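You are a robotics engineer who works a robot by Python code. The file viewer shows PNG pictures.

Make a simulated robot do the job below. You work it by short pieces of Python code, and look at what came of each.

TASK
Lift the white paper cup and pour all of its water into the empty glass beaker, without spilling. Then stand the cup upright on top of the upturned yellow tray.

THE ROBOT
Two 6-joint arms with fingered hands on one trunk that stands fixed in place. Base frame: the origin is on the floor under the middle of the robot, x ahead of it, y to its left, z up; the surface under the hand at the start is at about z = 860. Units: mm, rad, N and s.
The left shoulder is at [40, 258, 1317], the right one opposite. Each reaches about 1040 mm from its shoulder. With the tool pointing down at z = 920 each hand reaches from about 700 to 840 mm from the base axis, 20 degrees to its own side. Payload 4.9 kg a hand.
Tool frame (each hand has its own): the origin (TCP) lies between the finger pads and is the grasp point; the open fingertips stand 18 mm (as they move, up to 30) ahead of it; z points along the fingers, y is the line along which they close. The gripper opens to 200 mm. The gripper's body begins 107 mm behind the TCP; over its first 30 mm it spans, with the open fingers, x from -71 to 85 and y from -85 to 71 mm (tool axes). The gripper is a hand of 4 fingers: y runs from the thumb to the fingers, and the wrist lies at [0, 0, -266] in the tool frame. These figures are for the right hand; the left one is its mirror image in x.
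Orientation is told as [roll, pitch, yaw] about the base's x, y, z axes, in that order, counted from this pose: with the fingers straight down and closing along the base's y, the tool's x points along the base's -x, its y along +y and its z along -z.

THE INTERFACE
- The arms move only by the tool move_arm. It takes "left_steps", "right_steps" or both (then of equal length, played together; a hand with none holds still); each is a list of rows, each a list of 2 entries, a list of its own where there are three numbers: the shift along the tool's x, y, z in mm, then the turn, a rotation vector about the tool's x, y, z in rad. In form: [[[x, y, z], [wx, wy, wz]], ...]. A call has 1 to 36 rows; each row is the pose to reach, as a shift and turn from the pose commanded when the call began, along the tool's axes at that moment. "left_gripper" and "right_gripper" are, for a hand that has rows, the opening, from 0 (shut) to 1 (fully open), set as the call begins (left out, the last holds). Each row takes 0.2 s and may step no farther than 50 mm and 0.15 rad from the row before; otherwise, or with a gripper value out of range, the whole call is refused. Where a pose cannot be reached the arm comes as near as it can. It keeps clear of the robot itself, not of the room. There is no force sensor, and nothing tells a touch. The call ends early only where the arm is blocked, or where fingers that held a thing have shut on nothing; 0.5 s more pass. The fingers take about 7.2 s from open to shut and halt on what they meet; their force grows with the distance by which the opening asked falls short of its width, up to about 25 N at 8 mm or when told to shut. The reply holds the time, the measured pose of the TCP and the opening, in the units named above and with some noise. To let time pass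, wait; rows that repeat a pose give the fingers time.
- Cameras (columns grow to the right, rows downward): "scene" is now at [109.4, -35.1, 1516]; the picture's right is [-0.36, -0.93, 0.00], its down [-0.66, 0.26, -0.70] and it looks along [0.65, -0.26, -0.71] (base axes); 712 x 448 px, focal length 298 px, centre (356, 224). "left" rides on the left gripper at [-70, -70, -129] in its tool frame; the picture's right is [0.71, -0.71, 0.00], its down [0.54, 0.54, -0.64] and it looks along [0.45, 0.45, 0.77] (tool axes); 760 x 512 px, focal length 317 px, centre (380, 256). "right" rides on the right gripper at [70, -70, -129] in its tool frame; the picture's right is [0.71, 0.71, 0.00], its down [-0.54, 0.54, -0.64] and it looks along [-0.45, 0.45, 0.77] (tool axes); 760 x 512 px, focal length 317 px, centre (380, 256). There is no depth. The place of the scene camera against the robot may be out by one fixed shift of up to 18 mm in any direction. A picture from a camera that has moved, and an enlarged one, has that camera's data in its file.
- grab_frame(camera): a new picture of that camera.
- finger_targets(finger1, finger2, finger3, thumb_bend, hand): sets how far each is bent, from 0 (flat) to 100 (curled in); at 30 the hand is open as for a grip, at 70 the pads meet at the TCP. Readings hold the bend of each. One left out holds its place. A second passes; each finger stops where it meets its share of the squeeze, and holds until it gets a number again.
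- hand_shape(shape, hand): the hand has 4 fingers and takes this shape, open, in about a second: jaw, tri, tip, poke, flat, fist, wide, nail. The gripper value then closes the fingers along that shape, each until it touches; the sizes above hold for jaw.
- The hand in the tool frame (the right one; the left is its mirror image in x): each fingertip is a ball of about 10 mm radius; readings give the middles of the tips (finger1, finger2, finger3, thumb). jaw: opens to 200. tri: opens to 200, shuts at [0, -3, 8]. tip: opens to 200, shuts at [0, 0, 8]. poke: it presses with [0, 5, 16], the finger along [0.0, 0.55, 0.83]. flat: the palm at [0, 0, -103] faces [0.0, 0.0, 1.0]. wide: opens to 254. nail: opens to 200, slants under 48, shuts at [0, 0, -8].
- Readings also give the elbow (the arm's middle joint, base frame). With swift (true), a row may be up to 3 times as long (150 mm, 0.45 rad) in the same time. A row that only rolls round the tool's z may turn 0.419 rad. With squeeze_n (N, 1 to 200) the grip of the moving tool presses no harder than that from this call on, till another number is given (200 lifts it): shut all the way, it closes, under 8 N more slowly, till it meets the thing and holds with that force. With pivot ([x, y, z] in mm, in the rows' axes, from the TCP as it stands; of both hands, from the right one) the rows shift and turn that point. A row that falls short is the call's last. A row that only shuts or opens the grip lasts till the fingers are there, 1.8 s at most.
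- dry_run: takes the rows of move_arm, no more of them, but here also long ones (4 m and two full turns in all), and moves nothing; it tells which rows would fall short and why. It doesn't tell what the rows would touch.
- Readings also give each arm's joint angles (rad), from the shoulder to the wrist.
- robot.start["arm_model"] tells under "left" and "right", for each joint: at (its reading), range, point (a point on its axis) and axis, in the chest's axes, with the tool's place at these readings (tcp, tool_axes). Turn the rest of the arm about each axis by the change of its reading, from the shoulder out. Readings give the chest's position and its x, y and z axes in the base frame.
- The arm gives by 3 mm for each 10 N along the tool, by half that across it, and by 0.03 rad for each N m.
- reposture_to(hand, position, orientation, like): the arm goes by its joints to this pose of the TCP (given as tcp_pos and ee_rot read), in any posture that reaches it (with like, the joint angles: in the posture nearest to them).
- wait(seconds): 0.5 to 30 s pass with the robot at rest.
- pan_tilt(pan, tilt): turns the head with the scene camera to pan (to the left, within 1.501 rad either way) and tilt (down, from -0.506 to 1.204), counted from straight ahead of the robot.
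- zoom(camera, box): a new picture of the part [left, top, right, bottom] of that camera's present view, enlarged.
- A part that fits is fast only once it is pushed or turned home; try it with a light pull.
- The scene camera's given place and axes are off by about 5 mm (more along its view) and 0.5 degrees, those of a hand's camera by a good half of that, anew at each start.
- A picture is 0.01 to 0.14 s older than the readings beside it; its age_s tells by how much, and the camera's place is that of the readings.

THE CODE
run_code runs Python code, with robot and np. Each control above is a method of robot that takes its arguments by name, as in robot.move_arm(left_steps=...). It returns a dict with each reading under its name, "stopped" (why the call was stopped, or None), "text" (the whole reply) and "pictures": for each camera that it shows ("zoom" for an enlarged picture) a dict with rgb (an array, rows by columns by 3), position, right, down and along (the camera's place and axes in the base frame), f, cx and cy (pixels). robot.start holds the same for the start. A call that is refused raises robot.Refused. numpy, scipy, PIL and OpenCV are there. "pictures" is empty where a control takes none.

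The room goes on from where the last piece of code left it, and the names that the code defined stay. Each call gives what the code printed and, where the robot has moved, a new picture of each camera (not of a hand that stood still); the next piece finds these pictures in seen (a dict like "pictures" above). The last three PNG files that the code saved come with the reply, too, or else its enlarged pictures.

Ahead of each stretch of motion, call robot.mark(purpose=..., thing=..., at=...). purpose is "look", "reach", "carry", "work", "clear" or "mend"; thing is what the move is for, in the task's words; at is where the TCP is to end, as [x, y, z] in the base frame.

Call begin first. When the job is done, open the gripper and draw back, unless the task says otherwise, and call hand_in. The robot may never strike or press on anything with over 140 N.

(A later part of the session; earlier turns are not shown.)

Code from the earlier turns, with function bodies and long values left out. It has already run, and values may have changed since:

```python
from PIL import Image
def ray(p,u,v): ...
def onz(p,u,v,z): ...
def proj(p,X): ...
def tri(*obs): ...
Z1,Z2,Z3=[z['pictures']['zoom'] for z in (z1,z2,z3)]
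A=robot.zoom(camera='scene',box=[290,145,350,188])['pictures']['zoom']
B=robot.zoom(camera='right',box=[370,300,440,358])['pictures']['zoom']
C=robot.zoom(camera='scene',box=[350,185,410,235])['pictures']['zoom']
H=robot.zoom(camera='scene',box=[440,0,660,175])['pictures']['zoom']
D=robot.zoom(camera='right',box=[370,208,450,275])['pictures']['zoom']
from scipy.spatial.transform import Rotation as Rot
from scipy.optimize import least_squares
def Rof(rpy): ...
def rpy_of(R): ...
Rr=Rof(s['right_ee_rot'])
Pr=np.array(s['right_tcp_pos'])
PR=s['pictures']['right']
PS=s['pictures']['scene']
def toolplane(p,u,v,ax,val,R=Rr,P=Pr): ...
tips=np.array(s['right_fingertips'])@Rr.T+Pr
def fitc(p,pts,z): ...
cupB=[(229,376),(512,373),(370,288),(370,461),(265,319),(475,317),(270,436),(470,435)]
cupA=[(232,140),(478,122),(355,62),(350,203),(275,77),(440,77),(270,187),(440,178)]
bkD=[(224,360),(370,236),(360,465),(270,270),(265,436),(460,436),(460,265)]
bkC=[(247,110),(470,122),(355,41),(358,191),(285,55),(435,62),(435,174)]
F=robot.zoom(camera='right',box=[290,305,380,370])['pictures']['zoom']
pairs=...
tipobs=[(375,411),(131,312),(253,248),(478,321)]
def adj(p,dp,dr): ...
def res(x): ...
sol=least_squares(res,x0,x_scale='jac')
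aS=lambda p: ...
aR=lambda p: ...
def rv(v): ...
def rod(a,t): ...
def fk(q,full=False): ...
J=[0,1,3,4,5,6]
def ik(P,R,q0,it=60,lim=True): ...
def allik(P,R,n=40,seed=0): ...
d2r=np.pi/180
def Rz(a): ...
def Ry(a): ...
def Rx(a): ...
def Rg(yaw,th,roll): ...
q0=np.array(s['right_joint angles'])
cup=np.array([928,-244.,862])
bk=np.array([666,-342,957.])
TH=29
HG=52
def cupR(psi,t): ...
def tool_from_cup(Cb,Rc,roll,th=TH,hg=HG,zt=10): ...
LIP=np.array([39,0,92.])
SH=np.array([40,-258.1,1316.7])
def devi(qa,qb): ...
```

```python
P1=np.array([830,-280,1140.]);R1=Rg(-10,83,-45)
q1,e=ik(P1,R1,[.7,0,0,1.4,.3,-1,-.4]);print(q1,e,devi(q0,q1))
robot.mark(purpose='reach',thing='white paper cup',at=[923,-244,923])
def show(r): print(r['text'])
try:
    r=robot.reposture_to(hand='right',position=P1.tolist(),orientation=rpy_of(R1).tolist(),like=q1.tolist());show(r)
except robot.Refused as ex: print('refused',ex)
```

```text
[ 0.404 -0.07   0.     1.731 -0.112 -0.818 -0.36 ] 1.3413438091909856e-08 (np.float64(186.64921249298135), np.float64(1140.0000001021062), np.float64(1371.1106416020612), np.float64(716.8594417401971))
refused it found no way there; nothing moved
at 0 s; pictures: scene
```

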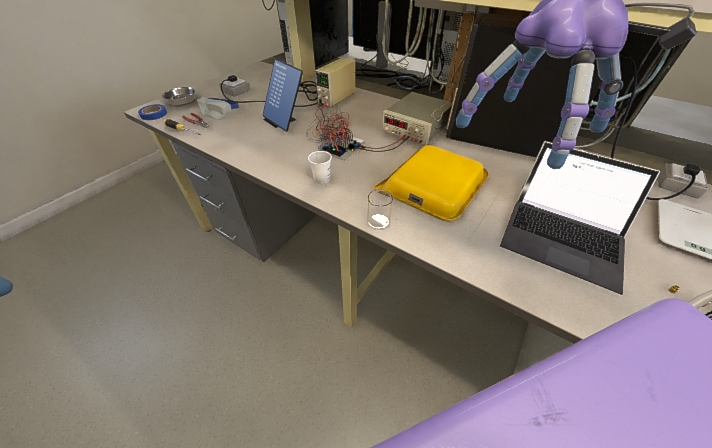

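```python
Pc,Rc_=Pr.copy(),Rr.copy()
def rows_from(poses,P=None,R=None):
    P=Pc if P is None else P;R=Rc_ if R is None else R
    return [[(R.T@(p-P)).tolist(),Rot.from_matrix(R.T@r).as_rotvec().tolist()] for p,r in poses]
Pg,Rgr=tool_from_cup(cup,np.eye(3),-45)
for nm,ps in [('P1',[(P1,R1)]),('pre',[(Pg+[-70,0,150],Rgr)]),('pre+grasp',[(Pg+[-70,0,150],Rgr),(Pg,Rgr)])]:
    print(nm,robot.dry_run(right_steps=rows_from(ps))['text'])
ps=[fk(q0+(q1-q0)*a) for a in np.linspace(0,1,25)[1:]]+[(Pg+[-70,0,150],Rgr),(Pg,Rgr)]
r=robot.dry_run(right_steps=rows_from(ps));print(r)
```

```text
P1 right hand would fall short: row 1 (row 1: joint 6 at its end (1 is at the shoulder); short by 243.0 mm and 0.785 rad; another posture of the arm reaches the last pose)
right fingertips at the last pose, as now bent (base frame): [[843.0, -204.0, 1063.0], [861.0, -208.0, 1217.0], [834.0, -360.0, 1216.0], [816.0, -357.0, 1063.0]]
pre right hand would fall short: row 1 (row 1: joint 2 at its end (1 is at the shoulder); short by 386.0 mm and 0.436 rad; another posture of the arm reaches the last pose)
right fingertips at the last pose, as now bent (base frame): [[791.0, -167.0, 1029.0], [926.0, -168.0, 1104.0], [925.0, -322.0, 1104.0], [790.0, -322.0, 1029.0]]
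pre+grasp right hand would fall short: row 1, 2 (row 1: joint 2 at its end (1 is at the shoulder); short by 386.0 mm and 0.436 rad; another posture of the arm reaches the last pose)
right fingertips at the last pose, as now bent (base frame): [[861.0, -167.0, 879.0], [996.0, -167.0, 954.0], [996.0, -322.0, 954.0], [860.0, -322.0, 879.0]]
{'stopped': None, 'text': 'every row is in reach\nright fingertips at the last pose, as now bent (base frame): [[861.0, -167.0, 879.0], [996.0, -167.0, 954.0], [996.0, -322.0, 954.0], [860.0, -322.0, 879.0]]', 'every row is in reach': '', 'right fingertips at the last pose, as now bent (base frame)': [[861.0, -167.0, 879.0], [996.0, -167.0, 954.0], [996.0, -322.0, 954.0], [860.0, -322.0, 879.0]], 'pictures': {}}
at 0 s; pictures: scene
```

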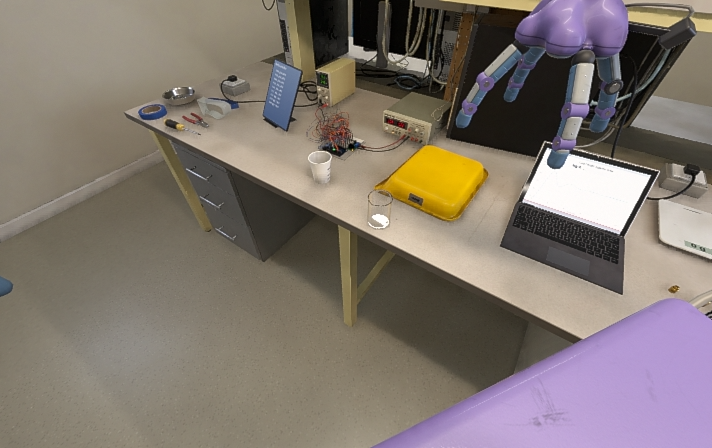

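```python
from scipy.interpolate import BSpline
Ppre=Pg+np.array([-62,0,112.]);qpre,e=ik(Ppre,Rgr,[1.0,0,0,1.0,.5,-1.8,-.2]);print(qpre,e)
def bez(ctrl,n):
    k=len(ctrl)-1;from math import comb
    t=np.linspace(0,1,n)[:,None]
    return sum(comb(k,i)*t**i*(1-t)**(k-i)*np.array(ctrl[i])[None] for i in range(k+1))
def qpath(x,n):
    c=[q0]
    for i in range(4):
        q=np.zeros(7);q[J]=x[6*i:6*i+6];c.append(q)
    return bez(c+[qpre],n)
def cost(x):
    Q=qpath(x,25);F_=[fk(q) for q in Q];r=[]
    for a,b,qa,qb in zip(F_[:-1],F_[1:],Q[:-1],Q[1:]):
        r+=list((b[0]-a[0])/50)+list((b[1]-a[1]).ravel()/1.414/0.2)+list((qb-qa)/0.45)
    for p,R in F_:
        low=min((p+R@np.array(t))[2] for t in([100,0,8],[-100,0,8],[0,100,8],[0,-100,8],[90,-90,-129]))
        r.append(max(0,(1030 if p[0]<800 else 990)-low)/15)
    return np.array(r)
x0=np.concatenate([(q0+(qpre-q0)*a)[J] for a in(.2,.4,.6,.8)])
so=least_squares(cost,x0,max_nfev=40)
Q=qpath(so.x,400);FF=[fk(q) for q in Q]
ds=[max(np.linalg.norm(b[0]-a[0])/50,Rot.from_matrix(b[1]@a[1].T).magnitude()/.15,np.abs(qb-qa).max()/.2) for a,b,qa,qb in zip(FF[:-1],FF[1:],Q[:-1],Q[1:])]
S=np.r_[0,np.cumsum(ds)];print(S[-1])
def ease(n,ra=0.15):
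    t=(np.arange(n)+.5)/n;v=np.minimum(1,np.minimum(t,1-t)/ra);return np.cumsum(v)/v.sum()
idx=[int(np.argmin(abs(S-a*S[-1]))) for a in ease(34)]
for i in idx: print(Q[i],FF[i][0].round(),FF[i][1][:,2],fk(Q[i],True)[2][3].round())
path1=[FF[i] for i in idx]
print(robot.dry_run(right_steps=rows_from(path1+[(Pg,Rgr)]))['text'])
```

```text
[ 0.938 -0.024  0.     1.086  0.558 -1.837 -0.195] 1.3757054337018195e-08
21.14171645217668
[ 0.185  2.161  0.     1.917 -1.551  1.885  1.701] [ 424. -479. 1275.] [ 0.003  0.009 -1.   ] [  34. -568. 1527.]
[ 0.166  2.162  0.     1.899 -1.508  1.839  1.694] [ 434. -477. 1273.] [ 0.021  0.039 -0.999] [  38. -568. 1527.]
[ 0.143  2.162  0.     1.878 -1.457  1.782  1.685] [ 447. -474. 1269.] [ 0.045  0.075 -0.996] [  43. -568. 1527.]
[ 0.1    2.16   0.     1.842 -1.371  1.678  1.67 ] [ 470. -470. 1262.] [ 0.091  0.134 -0.987] [  52. -568. 1526.]
[ 0.048  2.152  0.     1.805 -1.275  1.551  1.649] [ 499. -466. 1252.] [ 0.151  0.2   -0.968] [  63. -570. 1523.]
[-0.012  2.136  0.     1.771 -1.168  1.404  1.619] [ 531. -462. 1238.] [ 0.224  0.27  -0.937] [  75. -573. 1516.]
[-0.068  2.113  0.     1.748 -1.064  1.259  1.582] [ 559. -456. 1222.] [ 0.295  0.335 -0.895] [  86. -578. 1507.]
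[-0.12   2.081  0.     1.737 -0.961  1.119  1.533] [ 584. -449. 1206.] [ 0.365  0.395 -0.843] [  94. -584. 1494.]
[-0.166  2.042  0.     1.737 -0.856  0.982  1.474] [ 605. -441. 1191.] [ 0.433  0.451 -0.78 ] [ 100. -591. 1478.]
[-0.205  1.995  0.     1.747 -0.747  0.849  1.402] [ 622. -432. 1176.] [ 0.5    0.499 -0.708] [ 103. -598. 1461.]
[-0.237  1.941  0.     1.766 -0.634  0.72   1.317] [ 636. -422. 1165.] [ 0.565  0.535 -0.628] [ 104. -606. 1440.]
[-0.261  1.879  0.     1.793 -0.516  0.595  1.22 ] [ 646. -413. 1155.] [ 0.63   0.556 -0.542] [ 101. -614. 1418.]
[-0.277  1.81   0.     1.826 -0.395  0.473  1.112] [ 654. -406. 1149.] [ 0.694  0.559 -0.454] [  96. -621. 1393.]
[-0.285  1.728  0.     1.866 -0.262  0.345  0.985] [ 660. -400. 1144.] [ 0.758  0.54  -0.365] [  88. -627. 1363.]
[-0.282  1.638  0.     1.91  -0.128  0.218  0.849] [ 664. -396. 1142.] [ 0.817  0.501 -0.286] [  78. -630. 1332.]
[-0.269  1.541  0.     1.953  0.004  0.094  0.707] [ 668. -395. 1140.] [ 0.867  0.447 -0.223] [  69. -631. 1297.]
[-0.246  1.438  0.     1.994  0.132 -0.03   0.561] [ 670. -394. 1139.] [ 0.906  0.383 -0.178] [  60. -628. 1261.]
[-0.213  1.329  0.     2.029  0.254 -0.155  0.414] [ 672. -393. 1138.] [ 0.936  0.319 -0.151] [  53. -620. 1222.]
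[-0.167  1.207  0.     2.058  0.373 -0.289  0.26 ] [ 676. -392. 1137.] [ 0.956  0.255 -0.142] [  50. -607. 1180.]
[-0.11   1.082  0.     2.075  0.477 -0.424  0.113] [ 681. -390. 1136.] [ 0.968  0.201 -0.147] [  53. -588. 1139.]
[-0.044  0.953  0.     2.078  0.565 -0.562 -0.023] [ 689. -386. 1134.] [ 0.974  0.157 -0.166] [  63. -562. 1099.]
[ 0.036  0.815  0.     2.061  0.637 -0.712 -0.152] [ 703. -382. 1131.] [ 0.973  0.121 -0.197] [  82. -530. 1062.]
[ 0.12   0.686  0.     2.026  0.683 -0.854 -0.253] [ 719. -377. 1126.] [ 0.966  0.095 -0.239] [ 107. -495. 1034.]
[ 0.216  0.552  0.     1.966  0.709 -1.007 -0.337] [ 741. -370. 1118.] [ 0.951  0.074 -0.299] [ 140. -454. 1013.]
[ 0.313  0.432  0.     1.888  0.712 -1.151 -0.391] [ 765. -359. 1106.] [ 0.927  0.061 -0.371] [ 175. -414. 1004.]
[ 0.421  0.312  0.     1.783  0.696 -1.301 -0.42 ] [ 791. -343. 1089.] [ 0.884  0.052 -0.464] [ 215. -373. 1006.]
[ 0.519  0.217  0.     1.672  0.668 -1.428 -0.421] [ 813. -324. 1073.] [ 0.831  0.048 -0.555] [ 249. -339. 1016.]
[ 0.612  0.14   0.     1.555  0.636 -1.54  -0.401] [ 830. -304. 1059.] [ 0.766  0.043 -0.641] [ 279. -310. 1033.]
[ 0.706  0.074  0.     1.428  0.603 -1.642 -0.362] [ 843. -283. 1047.] [ 0.69   0.034 -0.723] [ 306. -286. 1055.]
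[ 0.786  0.029  0.     1.313  0.578 -1.72  -0.315] [ 852. -266. 1040.] [ 0.619  0.023 -0.785] [ 327. -269. 1076.]
[ 0.851  0.     0.     1.217  0.564 -1.776 -0.268] [ 857. -255. 1036.] [ 0.56   0.012 -0.828] [ 342. -258. 1095.]
[ 0.902 -0.016  0.     1.14   0.558 -1.813 -0.226] [ 859. -248. 1035.] [ 0.515  0.004 -0.857] [ 353. -252. 1111.]
[ 0.931 -0.022  0.     1.097  0.558 -1.832 -0.201] [ 861. -245. 1035.] [ 0.491  0.001 -0.871] [ 359. -250. 1120.]
[ 0.938 -0.024  0.     1.086  0.558 -1.837 -0.195] [ 861. -244. 1035.] [ 0.485  0.    -0.875] [ 360. -249. 1122.]
every row is in reach
right fingertips at the last pose, as now bent (base frame): [[861.0, -167.0, 879.0], [996.0, -167.0, 954.0], [996.0, -322.0, 954.0], [860.0, -322.0, 879.0]]
at 0 s; pictures: scene
```

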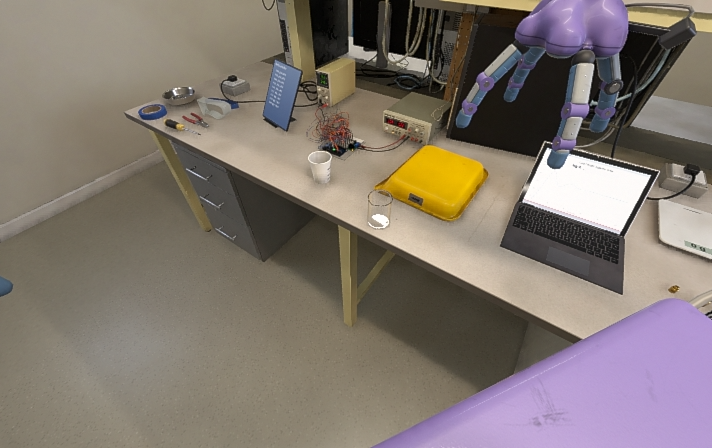

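```python
def go(poses,**kw):
    global Pc,Rc_
    r=robot.move_arm(right_steps=rows_from(poses),**kw)
    Pc,Rc_=np.array(poses[-1][0]),np.array(poses[-1][1])
    print('\n'.join(l for l in r['text'].split('\n') if not l.startswith(('left','chest'))));print('stopped',r['stopped'],'wanted',Pc,rpy_of(Rc_))
    return r
robot.mark(purpose='reach',thing='white paper cup',at=[923,-244,923])
r1=go(path1,right_gripper=0.55)
```

```text
time: 7.2
right_tcp_pos: [862.2, -245.0, 1036.3]
right_ee_rot: [0.377, -0.348, -0.849]
right_opening: 110.5
right_shape: jaw
right_bend: [48.0, 48.0, 48.0, 48.0]
right_fingertips: [[64.9, 0.0, 8.5], [-0.2, 64.8, 8.1], [-65.3, 0.0, 7.1], [-0.8, -65.0, 8.8]]
right_joint angles: [0.941, -0.023, 0.0, 1.084, 0.562, -1.836, -0.197]
right_elbow: [359.0, -251.4, 1123.4]
right joints allow a turn about the tool's z of: [3.142, -2.793]
head pan, tilt: [-0.374, 0.794]
stopped None wanted [ 861.152 -244.    1034.746] [ 0.374 -0.35  -0.852]
at 7 s; pictures: scene, right
```

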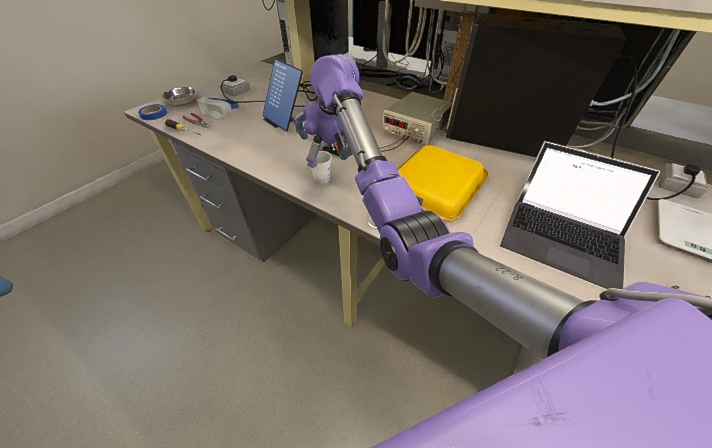

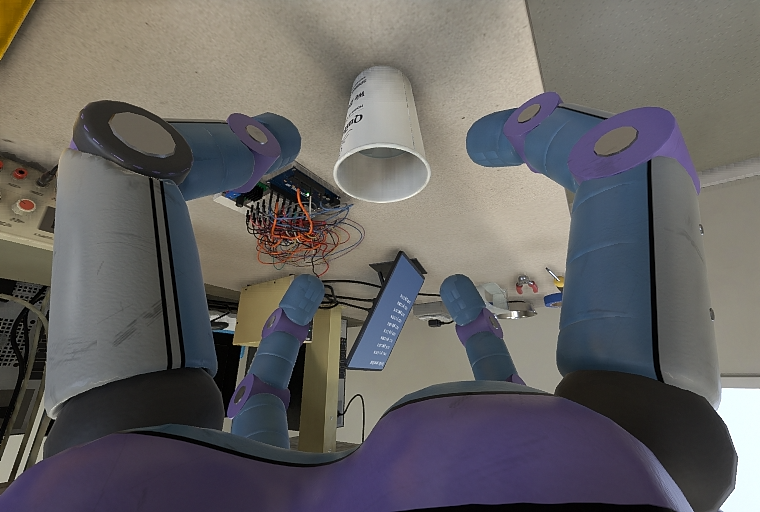

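```python
p=seen['right'];Pm=np.array(r1['right_tcp_pos']);Rm=Rof(r1['right_ee_rot'])
print('f1',toolplane(p,615,141,1,-12,Rm,Pm),toolplane(p,529,113,1,-11,Rm,Pm))
print('f3',toolplane(p,240,395,1,-12,Rm,Pm),toolplane(p,273,319,1,-11,Rm,Pm))
print('th',toolplane(p,142,133,0,12,Rm,Pm),toolplane(p,257,134,0,11,Rm,Pm))
K=robot.zoom(camera='right',box=[300,55,465,215])['pictures']['zoom']
print({a:b for a,b in K.items() if a!='rgb'})
```

```text
f1 [ 91.126 -12.    -56.608] [ 84.846 -11.    -16.793]
f3 [-78.199 -12.    -56.394] [-71.056 -11.    -14.814]
th [ 12.    -90.828 -50.273] [ 11.    -71.969 -10.101]
{'position': array([ 712.7, -243.5, 1100.7]), 'right': array([-0.003,  1.   ,  0.004]), 'down': array([ 0.358, -0.003,  0.934]), 'along': array([ 0.934,  0.005, -0.358]), 'f': 1015.5, 'cx': 372.0, 'cy': 643.2, 'age_s': 0.027}
at 7 s; pictures: 025_zoom.png
```

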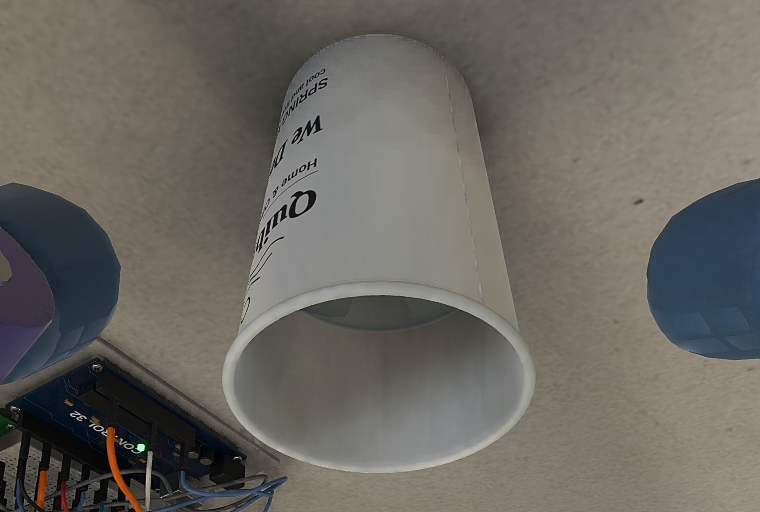

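```python
cupK=[(222,378),(536,376),(378,281),(378,473),(260,314),(500,314),(265,443),(495,441)]
botK=[(287,88),(320,51),(377,34),(430,49),(467,85)]
for z in (950,952,954,956,958): print(z,fitc(K,cupK,z),fitc(B,cupB,z)[0],fitc(aR(B),cupB,z)[0])
for z in (858,860,862,864): print(z,fitc(K,botK,z))
print('speck2',tri((K,638,202),(B,560,234)),tri((K,638,202),(aR(B),560,234)),onz(K,638,202,862))
print('gled',tri((K,141,447),(F,491,294)),onz(K,141,447,870.8))
for z in (900,905,910,915):print(z,fitc(K,[(305,311),(335,325),(378,331),(420,325),(453,311)],z))
print('tips',proj(p,np.array(r1['right_fingertips'])@Rm.T+Pm))
K2=robot.zoom(camera='right',box=[215,260,545,450])['pictures']['zoom']
K3=robot.zoom(camera='right',box=[200,70,590,330])['pictures']['zoom']
print('tips',proj(K3,np.array(r1['right_fingertips'])@Rm.T+Pm))
```

```text
950 (array([ 928.54 , -240.367,   39.6  ]), np.float64(0.6630375720591246)) [ 930.487 -241.776   39.473] [ 933.047 -242.175   39.501]
952 (array([ 925.676, -240.408,   39.074]), np.float64(0.6542381345471924)) [ 927.843 -242.966   39.3  ] [ 930.397 -243.363   39.328]
954 (array([ 922.811, -240.45 ,   38.549]), np.float64(0.6454386970077053)) [ 925.198 -244.156   39.126] [ 927.747 -244.55    39.154]
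956 (array([ 919.947, -240.491,   38.023]), np.float64(0.6366392596174748)) [ 922.553 -245.346   38.953] [ 925.097 -245.738   38.98 ]
958 (array([ 917.082, -240.533,   37.498]), np.float64(0.6278398221381067)) [ 919.908 -246.536   38.779] [ 922.447 -246.925   38.806]
858 (array([ 930.512, -240.31 ,   27.426]), np.float64(0.3036371228332335))
860 (array([ 928.717, -240.336,   27.2  ]), np.float64(0.3011349627384483))
862 (array([ 926.922, -240.363,   26.974]), np.float64(0.2986328027703671))
864 (array([ 925.127, -240.389,   26.748]), np.float64(0.29613064255775257))
speck2 (array([ 965.38 , -156.905,  853.918]), [0.7265153355372901, 0.7265153355371534]) (array([ 968.645, -156.382,  852.049]), [1.7446968326520533, 1.7446968326521928]) [ 956.161 -159.658  862.   ]
gled (array([1092.898, -341.05 ,  864.396]), [0.4520713943661269, 0.45207139436607985]) [1081.771 -338.32   870.8  ]
900 (array([ 938.176, -239.789,   30.948]), np.float64(0.11985767756053534))
905 (array([ 932.559, -239.882,   30.177]), np.float64(0.11687168658006186))
910 (array([ 926.942, -239.974,   29.406]), np.float64(0.11388569566213036))
915 (array([ 921.325, -240.067,   28.635]), np.float64(0.11089970461494758))
tips [[479.038 148.469]
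 [449.58  293.331]
 [302.408 294.88 ]
 [269.51  149.579]]
tips [[543.819 155.528]
 [486.408 437.856]
 [199.578 440.874]
 [135.461 157.692]]
at 7 s; pictures: 026_zoom.png, 027_zoom.png
```

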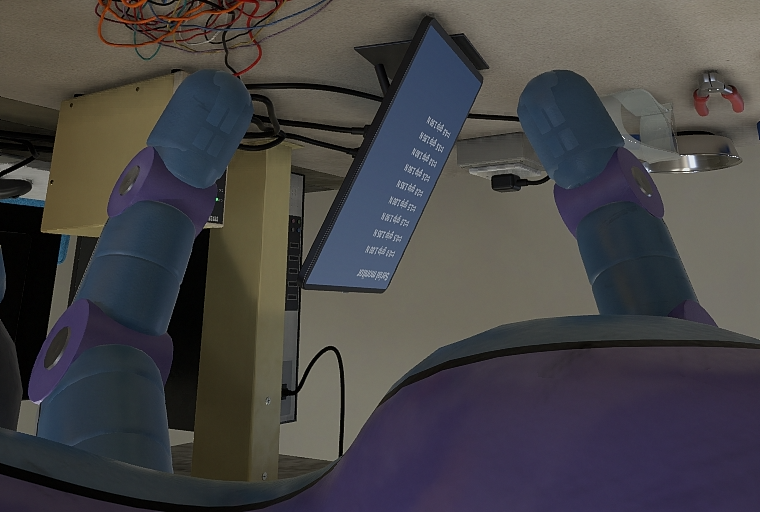

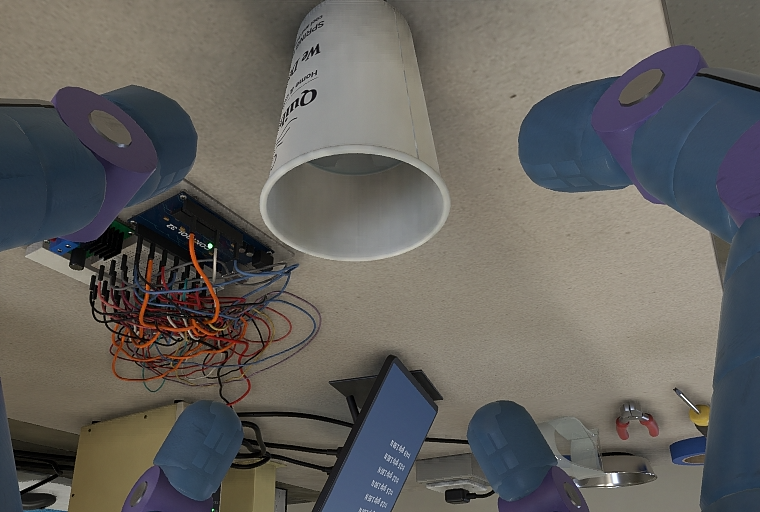

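```python
def hadj(p,Rt,h): return adj(p,Rt@h[:3],Rt@h[3:6])
sil=[(K2,2,[(180,86),(196,72),(215,70),(236,76),(250,93),(252,112)]),(K2,1,[(518,105),(528,82),(548,70),(570,70),(588,81)]),
(K,0,[(700,199),(675,217),(655,245),(647,275),(650,308),(666,335),(695,353)]),(K,3,[(90,218),(110,245),(121,275),(117,312),(100,335)])]
tipsT=np.array([[65,0,8],[0,65,8],[-65,0,8],[0,-65,8.]])
def disc(f,r_,z,w): return np.array([[r_,-w,z],[w,r_,z],[-r_,-w,z],[w,-r_,z]][f])
discs=[(0,0,0,PR,650,129),(0,0,1,PR,615,54),(0,2,0,PR,231,407),(0,2,1,PR,243,349),(0,1,1,Z2,718,459),(0,3,0,PR,125,128),(0,3,1,PR,154,52),
(1,0,0,p,615,141),(1,0,1,K3,641,87),(1,2,0,K2,56.5,348),(1,2,1,K2,130,181),(1,1,1,K2,644,182),(1,3,0,p,142,133),(1,3,1,K3,111,128)]
poses=[(Pr,Rr),(Pm,Rm)]
extra={'gled':(K,141,447),'speck2':(K,638,202)}
def cres(pp,pts,c,z,rad):
    X=np.array([onz(pp,u,v,z) for u,v in pts])[:,:2];return np.hypot(*(X-c).T)-rad
n0=12+3*len(pairs)
def res2(x):
    h=x[6:12];y=x[n0:]
    r=[*(x[0:3]/11),*(x[3:6]/0.007),*(h[:3]/3),*(h[3:]/0.004)]
    e0,e1=y[22:28],y[28:34]
    r+=[*(e0[:3]/.5),*(e0[3:]/.0012),*(e1[:3]/.5),*(e1[3:]/.0012)]
    S_=lambda q:adj(q,x[0:3],x[3:6]);H0=lambda q:hadj(q,Rr,h+e0);H1=lambda q:hadj(q,Rm,h+e1)
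    zt=y[13]
    for i,(k,(a,b)) in enumerate(pairs.items()):
        X=x[12+3*i:15+3*i]
        ob=[(S_(a[0]),a[1:]),(H0(b[0]),b[1:])]
        if k in extra: ob.append((H1(K),extra[k][1:]))
        for pp,uv in ob: r+=list((proj(pp,X)[0]-uv)/pp['f']/0.0007)
        if k in('speck','speck2'): r.append((X[2]-zt)/0.3)
    r.append((zt-860)/5)
    r+=list(((proj(S_(H),tips)-tipobs)/2.5).ravel())
    for pp,f,pts in sil:
        c=Pm+Rm@tipsT[f]
        for u,v in pts:
            o,d=ray(hadj(pp,Rm,h),u,v);r.append((np.linalg.norm(np.cross(c-o,d))-y[12])/0.7)
    for st,f,j,pp,u,v in discs:
        P_,R_=poses[st];X=P_+R_@disc(f,y[st*4+j*2],y[st*4+j*2+1],y[8+j+(2 if f==3 else 0)])
        o,d=ray(hadj(pp,R_,h),u,v);r+=list(np.cross(X-o,d)/0.6)
    r+=list((y[8:12]-[12,11,12,11])/2)
    cc,cz,cr,cb=y[14:16],y[16],y[17],y[34]
    for pp,pts in((S_(A),cupA),(H0(B),cupB),(H1(K),cupK)): r+=list(cres(pp,pts,cc,cz,cr)/1.0)
    for pp,pts in((H1(K),botK),(H0(B),[(267,103),(300,71),(355,59),(405,70),(440,105)]),(S_(A),[(301,378),(330,399),(378,406),(425,395),(453,368)])): r+=list(cres(pp,pts,cc,zt,cb)/1.0)
    for pp,pts in((S_(C),bkC),(H0(D),bkD)): r+=list(cres(pp,pts,y[18:20],y[20],y[21])/1.0)
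    return np.array(r)
y0=np.r_[94,-58,107,-19,86,-55,78,-15,12,11,12,11,9.5,861,927,-244,953,39,666,-342,957,35,np.zeros(12),27]
sol2=least_squares(res2,np.r_[sol.x,y0],x_scale='jac');x=sol2.x;y=x[n0:]
print(sol2.cost,len(sol2.fun),np.abs(sol2.fun).max());print('scene',x[:6],'hand',x[6:12]);print('fingers',y[:13]);print('table',y[13],'cup',y[14:18],y[34],'beaker',y[18:22]);print(y[22:34])
for i,k in enumerate(pairs):print(k,x[12+3*i:15+3*i])
hc=x[6:12].copy();sc=x[:6].copy()
for z in (900,905,910,915):print(z,fitc(hadj(K,Rm,hc+y[28:34]),[(305,311),(335,325),(378,331),(420,325),(453,311)],z))
```

```text
142.07993674843732 209 5.266275193718215
scene [-10.905  -4.741  -7.998   0.004   0.005  -0.008] hand [-4.932  0.241  1.18   0.001 -0.001 -0.003]
fingers [ 90.743 -59.095 103.323 -21.258  87.393 -54.107  75.645 -16.877  11.664
  11.307  10.649   9.428  10.43 ]
table 859.7516854973437 cup [ 932.339 -243.775  950.5     39.613] 26.767068368099437 beaker [ 669.02  -341.797  953.821   35.595]
[ 0.113 -0.142  0.016  0.    -0.     0.     0.047 -0.134  0.036  0.
  0.    -0.   ]
gled [1091.081 -342.858  868.153]
yled [1055.453 -408.887  868.592]
plate [1010.914 -356.859  862.7  ]
plate2 [1100.934 -483.334  861.114]
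speck [ 655.466 -396.939  859.721]
speck2 [ 962.244 -162.206  859.755]
stain [ 769.811 -714.889  906.148]
stain2 [ 877.667 -619.824  909.45 ]
stain3 [ 898.86  -637.422  907.293]
stain4 [ 702.2   -548.486  908.39 ]
lab1 [ 717.161 -472.49   892.214]
lab2 [ 671.346 -493.148  867.682]
900 (array([ 942.451, -243.214,   31.041]), np.float64(0.12575983705043114))
905 (array([ 936.837, -243.305,   30.27 ]), np.float64(0.12263676155821557))
910 (array([ 931.223, -243.396,   29.499]), np.float64(0.1195136860939705))
915 (array([ 925.609, -243.486,   28.728]), np.float64(0.11639061058698275))
at 7 s; pictures: none, as the robot has not moved
```

```python
cup=np.array([931,-243.7,860.3]);CHT=90.7;CR=39.5
def finger_pts(r_):
    a=(65-r_)/125
    M=np.array([[np.cos(a),-np.sin(a)],[np.sin(a),np.cos(a)]]);b=np.array([56,-108.])
    js=[b]+[b+M@(np.array(v)-b) for v in([87.4,-54],[75.6,-17])]+[np.array([r_,8.])]
    rad=[14,13.5,11.5,10];out=[]
    for i in range(3):
        for t in np.linspace(0,1,9): out.append([*(js[i]+(js[i+1]-js[i])*t),rad[i]+(rad[i+1]-rad[i])*t])
    o=np.array(out);z=np.zeros(len(o))
    return np.vstack([np.c_[o[:,0]*c,o[:,0]*s_,o[:,1],o[:,2]] for c,s_ in((1,0),(0,1),(-1,0),(0,-1))])
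ang=np.linspace(0,2*np.pi,90,endpoint=False)
cup_pts=np.vstack([np.c_[(26.8+.118*h)*np.cos(ang),(26.8+.118*h)*np.sin(ang),np.full(90,h)] for h in np.linspace(0,87,30)]+[np.c_[CR*np.cos(ang),CR*np.sin(ang),np.full(90,89.3)]])
from scipy.spatial import cKDTree
ct=cKDTree(cup_pts)
TH=30;Rgr=Rg(0,TH,-45);Pg=cup+[2.7,0,50]-Rgr[:,2]*8
from scipy.spatial.transform import Slerp
def slerp(Ra,Rb,t): return Ra@rv(Rot.from_matrix(Ra.T@Rb).as_rotvec()*t)
def bezpath(ctrl,n,ra=.3):
    Pp=bez(ctrl,400);S=np.r_[0,np.cumsum(np.linalg.norm(np.diff(Pp,axis=0),axis=1))];S/=S[-1]
    e=ease(n,ra);return np.array([np.interp(e,S,Pp[:,k]) for k in range(3)]).T,e
pp,e=bezpath([Pc,Pg+[-8,0,112],Pg+[0,0,90],Pg],14)
path2=[(a,slerp(Rc_,Rgr,t)) for a,t in zip(pp,e)]
fp=finger_pts(65)
for P,R in path2:
    W=fp[:,:3]@R.T+P;print(P,round((ct.query(W-cup)[0]-fp[:,3]).min(),1),round((W[:,2]-fp[:,3]).min()-860,1))
print(robot.dry_run(right_steps=rows_from(path2))['text']);print(ik(Pg,Rgr,qpre))
```

```text
[ 863.06  -243.991 1034.565] 82.9 135.3
[ 868.775 -243.962 1033.926] 78.3 134.6
[ 878.244 -243.916 1032.459] 70.8 133.1
[ 891.235 -243.855 1029.146] 60.3 129.7
[ 905.595 -243.79  1021.999] 46.9 122.5
[ 916.554 -243.744 1010.339] 32.5 110.8
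[ 923.075 -243.719  995.671] 19.2 96.1
[ 926.544 -243.707  979.962] 11.8 80.3
[ 928.346 -243.702  963.967] 14.4 64.2
[ 929.238 -243.701  947.891] 15.7 48.1
[ 929.578 -243.7    934.479] 13.1 34.6
[ 929.679 -243.7    924.895] 13.2 25.0
[ 929.699 -243.7    919.145] 13.3 19.2
[ 929.7   -243.7    917.228] 13.3 17.3
every row is in reach
right fingertips at the last pose, as now bent (base frame): [[895.0, -198.0, 888.0], [975.0, -198.0, 934.0], [975.0, -290.0, 934.0], [895.0, -290.0, 888.0]]
(array([ 1.265, -0.019,  0.   ,  0.165,  0.268, -1.061, -0.477]), 0.009941698530083315)
at 7 s; pictures: scene
```

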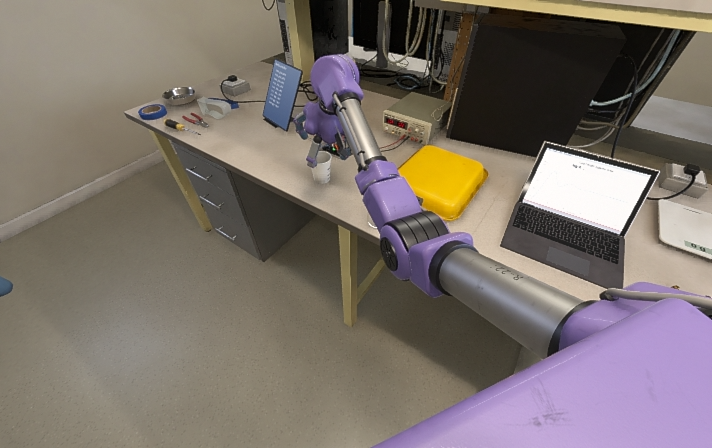

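```python
TH=32;Rgr=Rg(0,TH,-45);Pg=cup+[2.9,0,49]-Rgr[:,2]*8
pp,e=bezpath([Pc,Pg+[-8,0,112],Pg+[0,0,90],Pg],13)
path2=[(a,slerp(Rc_,Rgr,min(1,t*1.3))) for a,t in zip(pp,e)]
cl=[(ct.query(fp[:,:3]@R.T+P-cup)[0]-fp[:,3]).min() for P,R in path2]
qg,e_=ik(Pg,Rgr,qpre);print(min(cl),qg,e_)
assert min(cl)>9 and e_<1e-3
robot.mark(purpose='reach',thing='white paper cup',at=Pg.tolist())
r2=go(path2)
```

```text
12.611673099199738 [ 1.14  -0.019  0.     0.39   0.291 -1.139 -0.454] 1.1104665781370444e-07
time: 10.2
right_tcp_pos: [930.8, -243.0, 916.5]
right_ee_rot: [0.413, -0.382, -0.872]
right_opening: 110.5
right_shape: jaw
right_bend: [48.0, 48.0, 48.0, 48.0]
right_fingertips: [[64.9, 0.0, 8.5], [-0.2, 64.8, 8.1], [-65.3, 0.0, 7.1], [-0.8, -65.0, 8.8]]
right_joint angles: [1.164, -0.021, 0.0, 0.349, 0.281, -1.121, -0.452]
right_elbow: [398.3, -252.8, 1200.0]
right joints allow a turn about the tool's z of: [3.316, -2.443]
head pan, tilt: [-0.374, 0.794]
stopped None wanted [ 929.661 -243.7    916.084] [ 0.416 -0.384 -0.867]
at 10 s; pictures: scene, right
```

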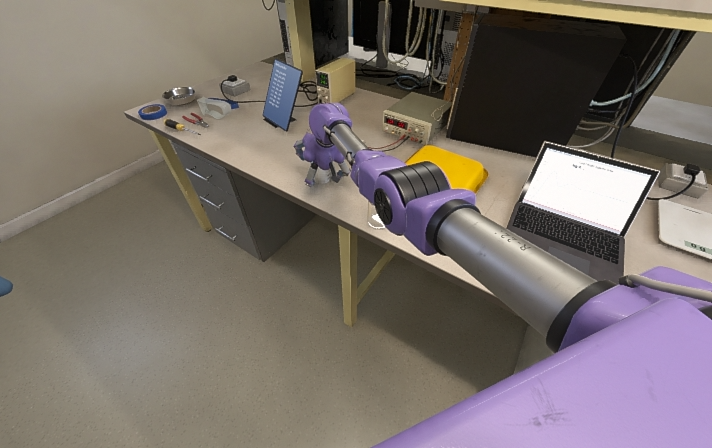

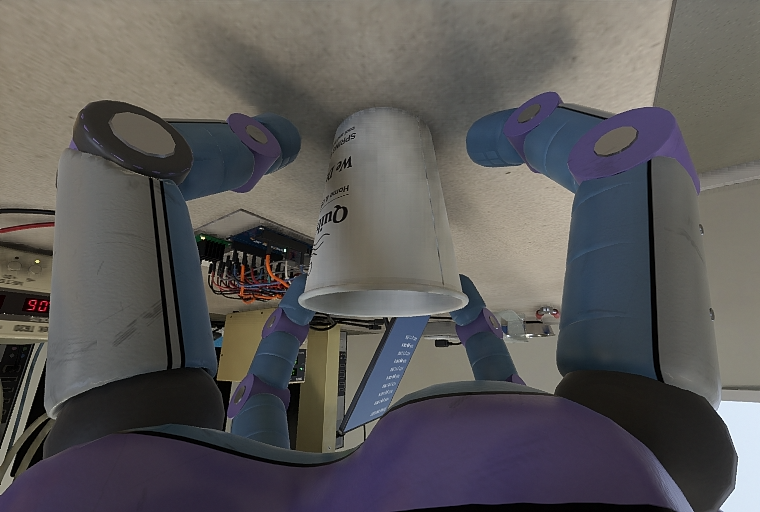

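```python
import cv2
def circ(c,rad,R=np.eye(3),n=90):
    a=np.linspace(0,2*np.pi,n,endpoint=False);return np.array(c)+np.c_[rad*np.cos(a),rad*np.sin(a),0*a]@R.T
def overlay(pp,sets,name):
    im=np.ascontiguousarray(pp['rgb']).copy()
    for X,col in sets:
        for u,v in proj(pp,X):
            if abs(u)<5000 and abs(v)<5000: cv2.circle(im,(int(round(u)),int(round(v))),1,col,-1)
    Image.fromarray(im).save(name)
P2=np.array(r2['right_tcp_pos']);R2=Rof(r2['right_ee_rot'])
L0=robot.zoom(camera='right',box=[215,95,550,330])['pictures']['zoom']
L0a=hadj(L0,R2,hc)
overlay(L0a,[(circ(cup,26.8),(255,0,0)),(circ(cup+[0,0,90],CR),(255,0,0)),(tipsT@R2.T+P2,(0,255,0))],'o1.png')
```

```text
at 10 s; pictures: o1.png
```

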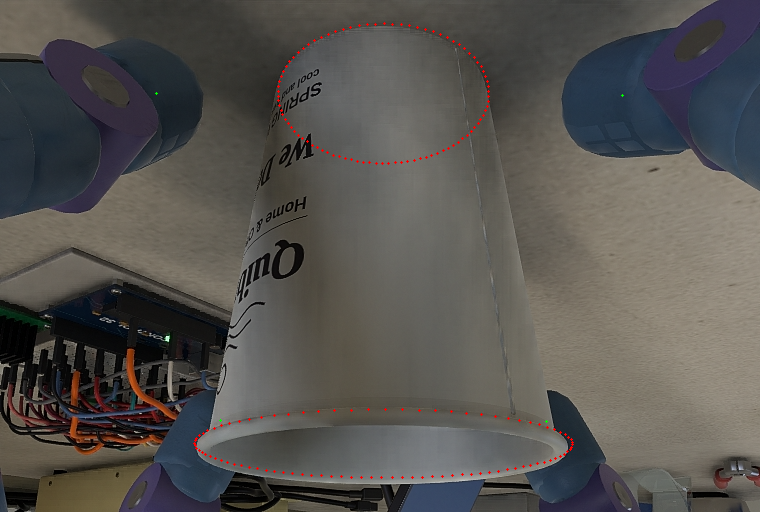

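```python
r3=go([(Pg,Rgr)]*2,right_gripper=0,squeeze_n=6)
L1=robot.zoom(camera='right',box=[215,95,550,330])['pictures']['zoom']
P3=np.array(r3['right_tcp_pos']);R3=Rof(r3['right_ee_rot'])
overlay(hadj(L1,R3,hc),[(circ(cup,26.8),(255,0,0)),(circ(cup+[0,0,90],CR),(255,0,0)),(np.array(r3['right_fingertips'])@R3.T+P3,(0,255,0))],'o1.png')
```

```text
time: 12.5
right_tcp_pos: [930.8, -243.7, 915.9]
right_ee_rot: [0.412, -0.38, -0.872]
right_opening: 66.6
right_shape: jaw
right_bend: [57.0, 59.0, 59.0, 56.0]
right_fingertips: [[41.8, 0.9, 7.7], [0.5, 38.4, 6.2], [-38.9, -0.1, 7.2], [-0.2, -43.4, 8.1]]
right_joint angles: [1.162, -0.019, 0.0, 0.351, 0.283, -1.122, -0.452]
right_elbow: [393.9, -249.9, 1201.5]
right joints allow a turn about the tool's z of: [3.316, -2.443]
head pan, tilt: [-0.374, 0.794]
stopped None wanted [ 929.661 -243.7    916.084] [ 0.416 -0.384 -0.867]
at 13 s; pictures: scene, right, o1.png
```

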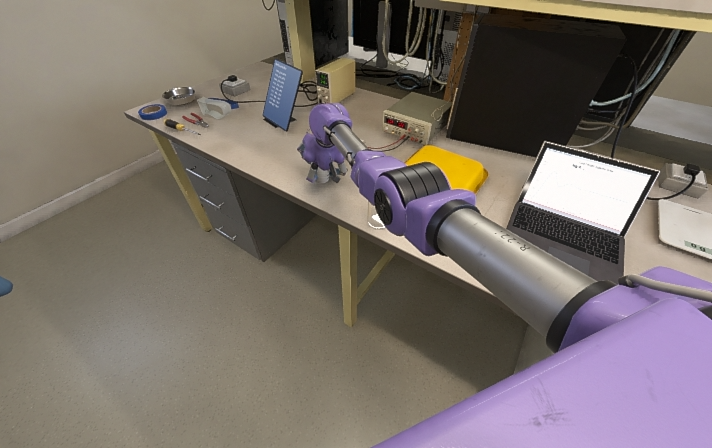

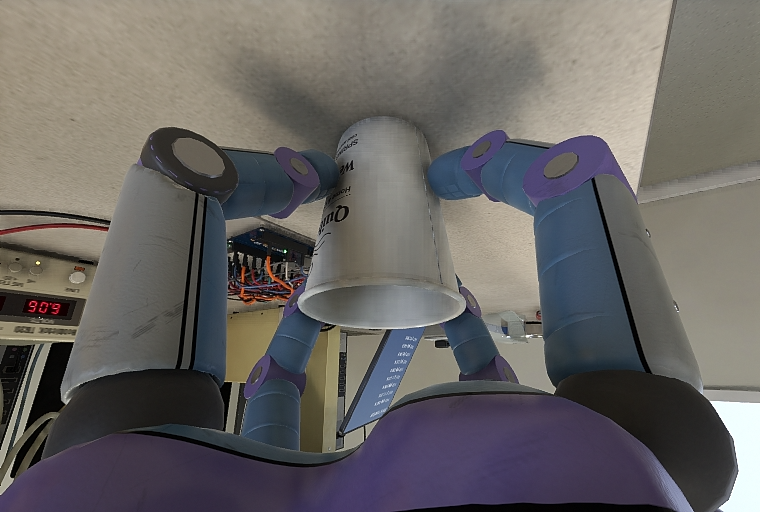

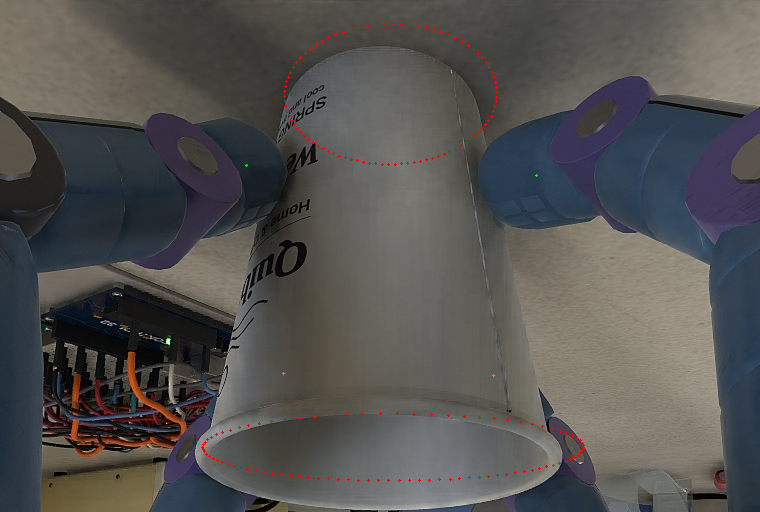

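```python
zz=robot.zoom(camera='right',box=[215,105,550,340]);L2=zz['pictures']['zoom'];print(zz['text'])
S2=robot.zoom(camera='scene',box=[285,140,365,195])['pictures']['zoom']
```

```text
2.18 times; it has an f, cx and cy of its own
at 13 s; pictures: 036_zoom.png, 037_zoom.png
```

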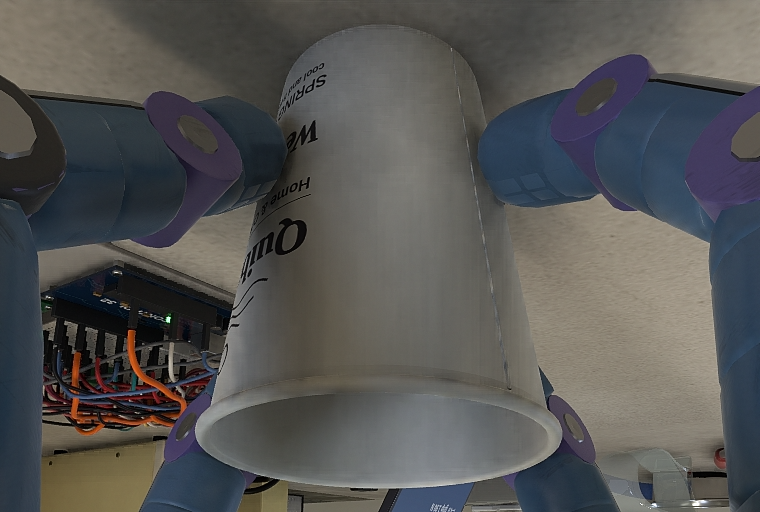

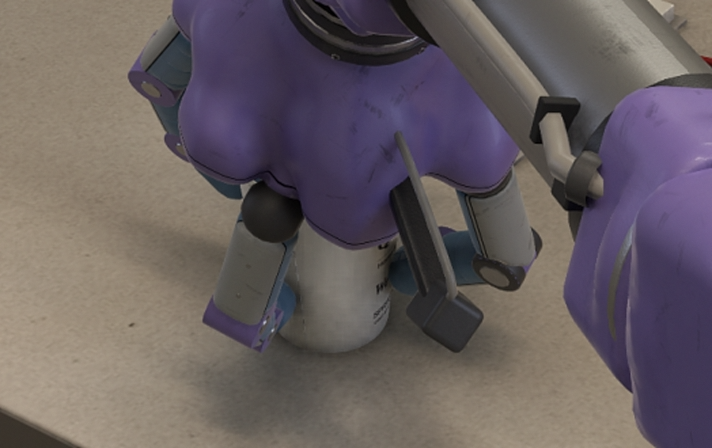

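```python
def sdist(pp,X,pts):
    uv=proj(pp,X);dep=np.linalg.norm(X-pp['position'],axis=1);w=(X-pp['position'])@pp['along'];out=[]
    for u,v in pts:
        i=np.argmin(np.hypot(uv[:,0]-u,uv[:,1]-v));t=uv[(i+1)%len(uv)]-uv[i-1];n=np.array([t[1],-t[0]]);n/=np.linalg.norm(n)
        if n@(uv[i]-uv.mean(0))<0:n=-n
        out.append((n@(np.array([u,v])-uv[i]))*w[i]/pp['f'])
    return np.array(out)
def fitcup(pp,outer,inner,bot,Cb0,Rc0):
    def f(x):
        R=Rc0@rv([x[3],x[4],0]);c=Cb0+x[:3];rim=circ(c+R[:,2]*89.7,38,R,720)
        return np.r_[sdist(pp,rim,outer)-1.5,sdist(pp,rim,inner)+1.5,sdist(pp,circ(c,26.8,R,720),bot)]
    so=least_squares(f,np.zeros(5),x_scale=[1,1,1,.01,.01]);x=so.x
    return Cb0+x[:3],Rc0@rv([x[3],x[4],0]),np.abs(so.fun).max()
c0,Rc0,e=fitcup(L0a,[(195,443),(568,449),(380,484),(260,474),(500,477)],[(380,426),(300,428),(470,431)],[(380,26),(320,42),(440,42),(287,72),(477,72)],cup,np.eye(3));print(c0,Rc0[:,2],e)
L2a=hadj(L2,R3,hc)
c1,Rc1,e=fitcup(L2a,[(195,430),(562,436),(380,488),(260,474),(500,477)],[(380,393),(300,397),(470,401)],[(380,25),(320,42),(440,40),(290,70),(472,70)],cup,np.eye(3));print(c1,Rc1[:,2],e)
overlay(L2a,[(circ(c1,26.8,Rc1),(255,0,0)),(circ(c1+Rc1[:,2]*89.7,38,Rc1),(255,0,0))],'o1.png')
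T=(np.array(r3['right_fingertips'])@R3.T+P3-c1)@Rc1;print(T,np.hypot(T[:,0],T[:,1])-(26.8+.118*T[:,2]))
```

```text
[ 931.93  -243.935  860.943] [ 0.006 -0.003  1.   ] 0.7785057124519769
[ 938.736 -245.897  863.104] [-0.093 -0.007  0.996] 1.6221578108500951
[[-25.3    32.743  33.368]
 [ 23.961  29.939  59.439]
 [ 24.656 -25.152  59.182]
 [-26.934 -28.278  32.685]] [10.641  4.534  1.437  8.395]
at 13 s; pictures: o1.png
```

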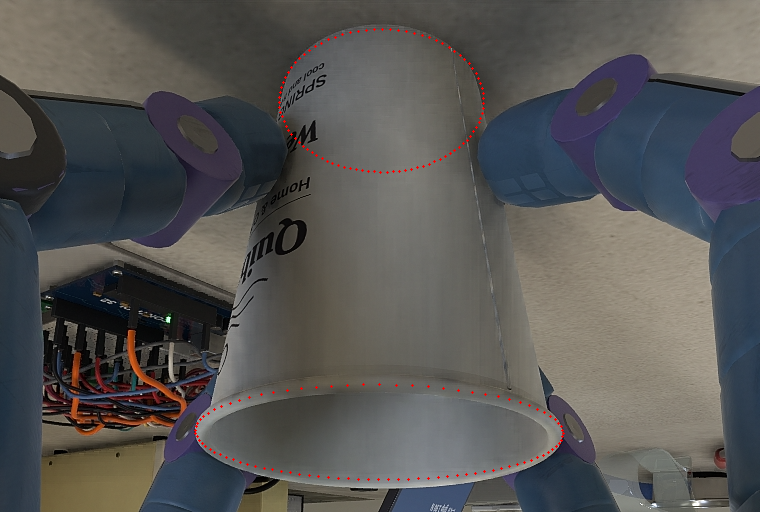

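```python
print('f3 dip',toolplane(L2a,186,426,1,-11.3,R3,P3),'f2 dip',toolplane(L2a,572,426,0,11.3,R3,P3),'f1 dip',toolplane(L2a,596,97,1,-11.3,R3,P3),'th dip',toolplane(L2a,198,134,0,9.4,R3,P3))
pa=hadj(seen['right'],R3,hc);print('f3 pip',toolplane(pa,255,373,1,-11.7,R3,P3),'f1 pip',toolplane(pa,561,165,1,-11.7,R3,P3))
M1=robot.zoom(camera='right',box=[280,235,485,350])['pictures']['zoom']
M2=robot.zoom(camera='right',box=[280,255,385,340])['pictures']['zoom']
M3=robot.zoom(camera='right',box=[385,255,490,340])['pictures']['zoom']
```

```text
f3 dip [-59.537 -11.3   -13.035] f2 dip [ 11.3    48.714 -19.366] f1 dip [ 58.518 -11.3   -13.667] th dip [  9.4   -55.651 -21.674]
f3 pip [-77.848 -11.7   -47.98 ] f1 pip [ 72.557 -11.7   -49.859]
at 13 s; pictures: 038_zoom.png, 039_zoom.png, 040_zoom.png
```

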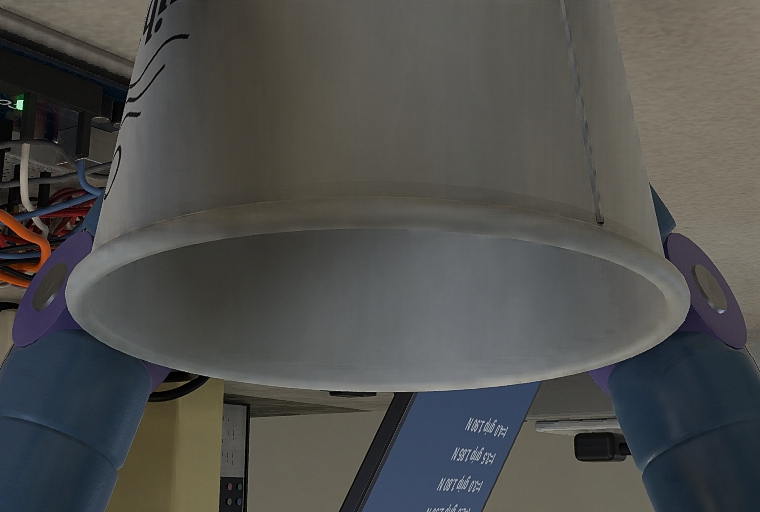

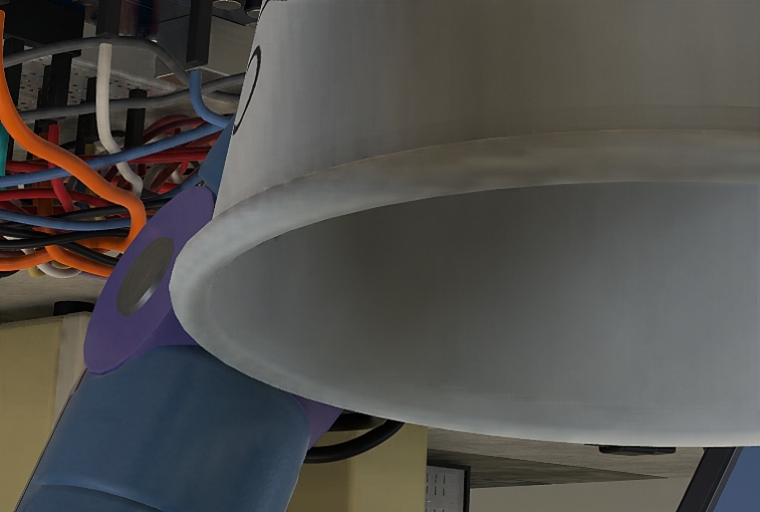

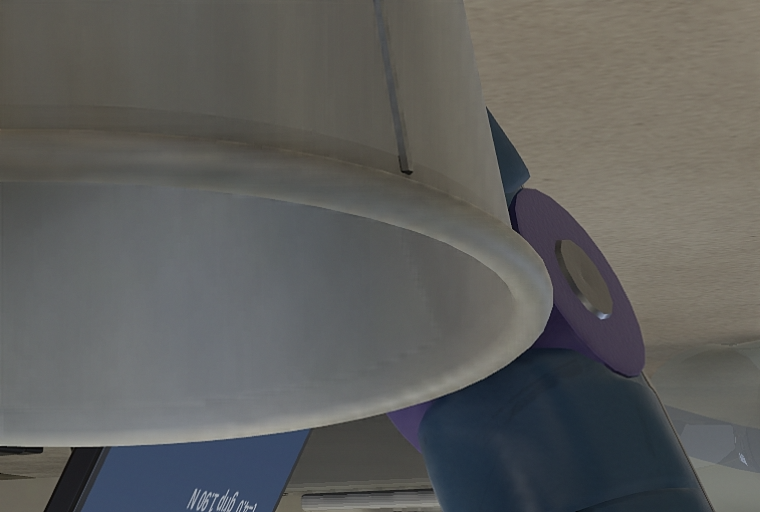

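```python
for pp in (L1,L2,M1,M2,M3,seen['right']):
    print(R3.T@(pp['position']-P3),R3.T@pp['right'],R3.T@pp['along'])
c45=np.sqrt(.5);s40,c40=np.sin(40*d2r),np.cos(40*d2r)
CT=np.array([[c45,c45,0],[-c45*c40,c45*c40,-s40],[-c45*s40,c45*s40,c40]]).T
print(CT.T,Rr.T@(PR['position']-Pr),Rm.T@(r1['pictures']['right']['position']-Pm) if 'right' in r1['pictures'] else None,R3.T@(r3['pictures']['right']['position']-P3) if 'right' in r3['pictures'] else None)
g=robot.grab_frame(camera='right');print(g.keys(),g['text'])
```

```text
[  68.686  -69.788 -129.419] [0.709 0.705 0.   ] [-0.454  0.456  0.766]
[  68.686  -69.788 -129.419] [0.709 0.705 0.   ] [-0.454  0.456  0.766]
[  68.686  -69.788 -129.419] [0.709 0.705 0.   ] [-0.454  0.456  0.766]
[  68.686  -69.788 -129.419] [0.709 0.705 0.   ] [-0.454  0.456  0.766]
[  68.686  -69.788 -129.419] [0.709 0.705 0.   ] [-0.454  0.456  0.766]
[  68.686  -69.788 -129.419] [0.709 0.705 0.   ] [-0.454  0.456  0.766]
[[ 0.707  0.707  0.   ]
 [-0.542  0.542 -0.643]
 [-0.455  0.455  0.766]] [  68.933  -70.125 -129.061] None None
dict_keys(['stopped', 'text', 'taken', 'pictures']) taken
at 13 s; pictures: none, as the robot has not moved
```

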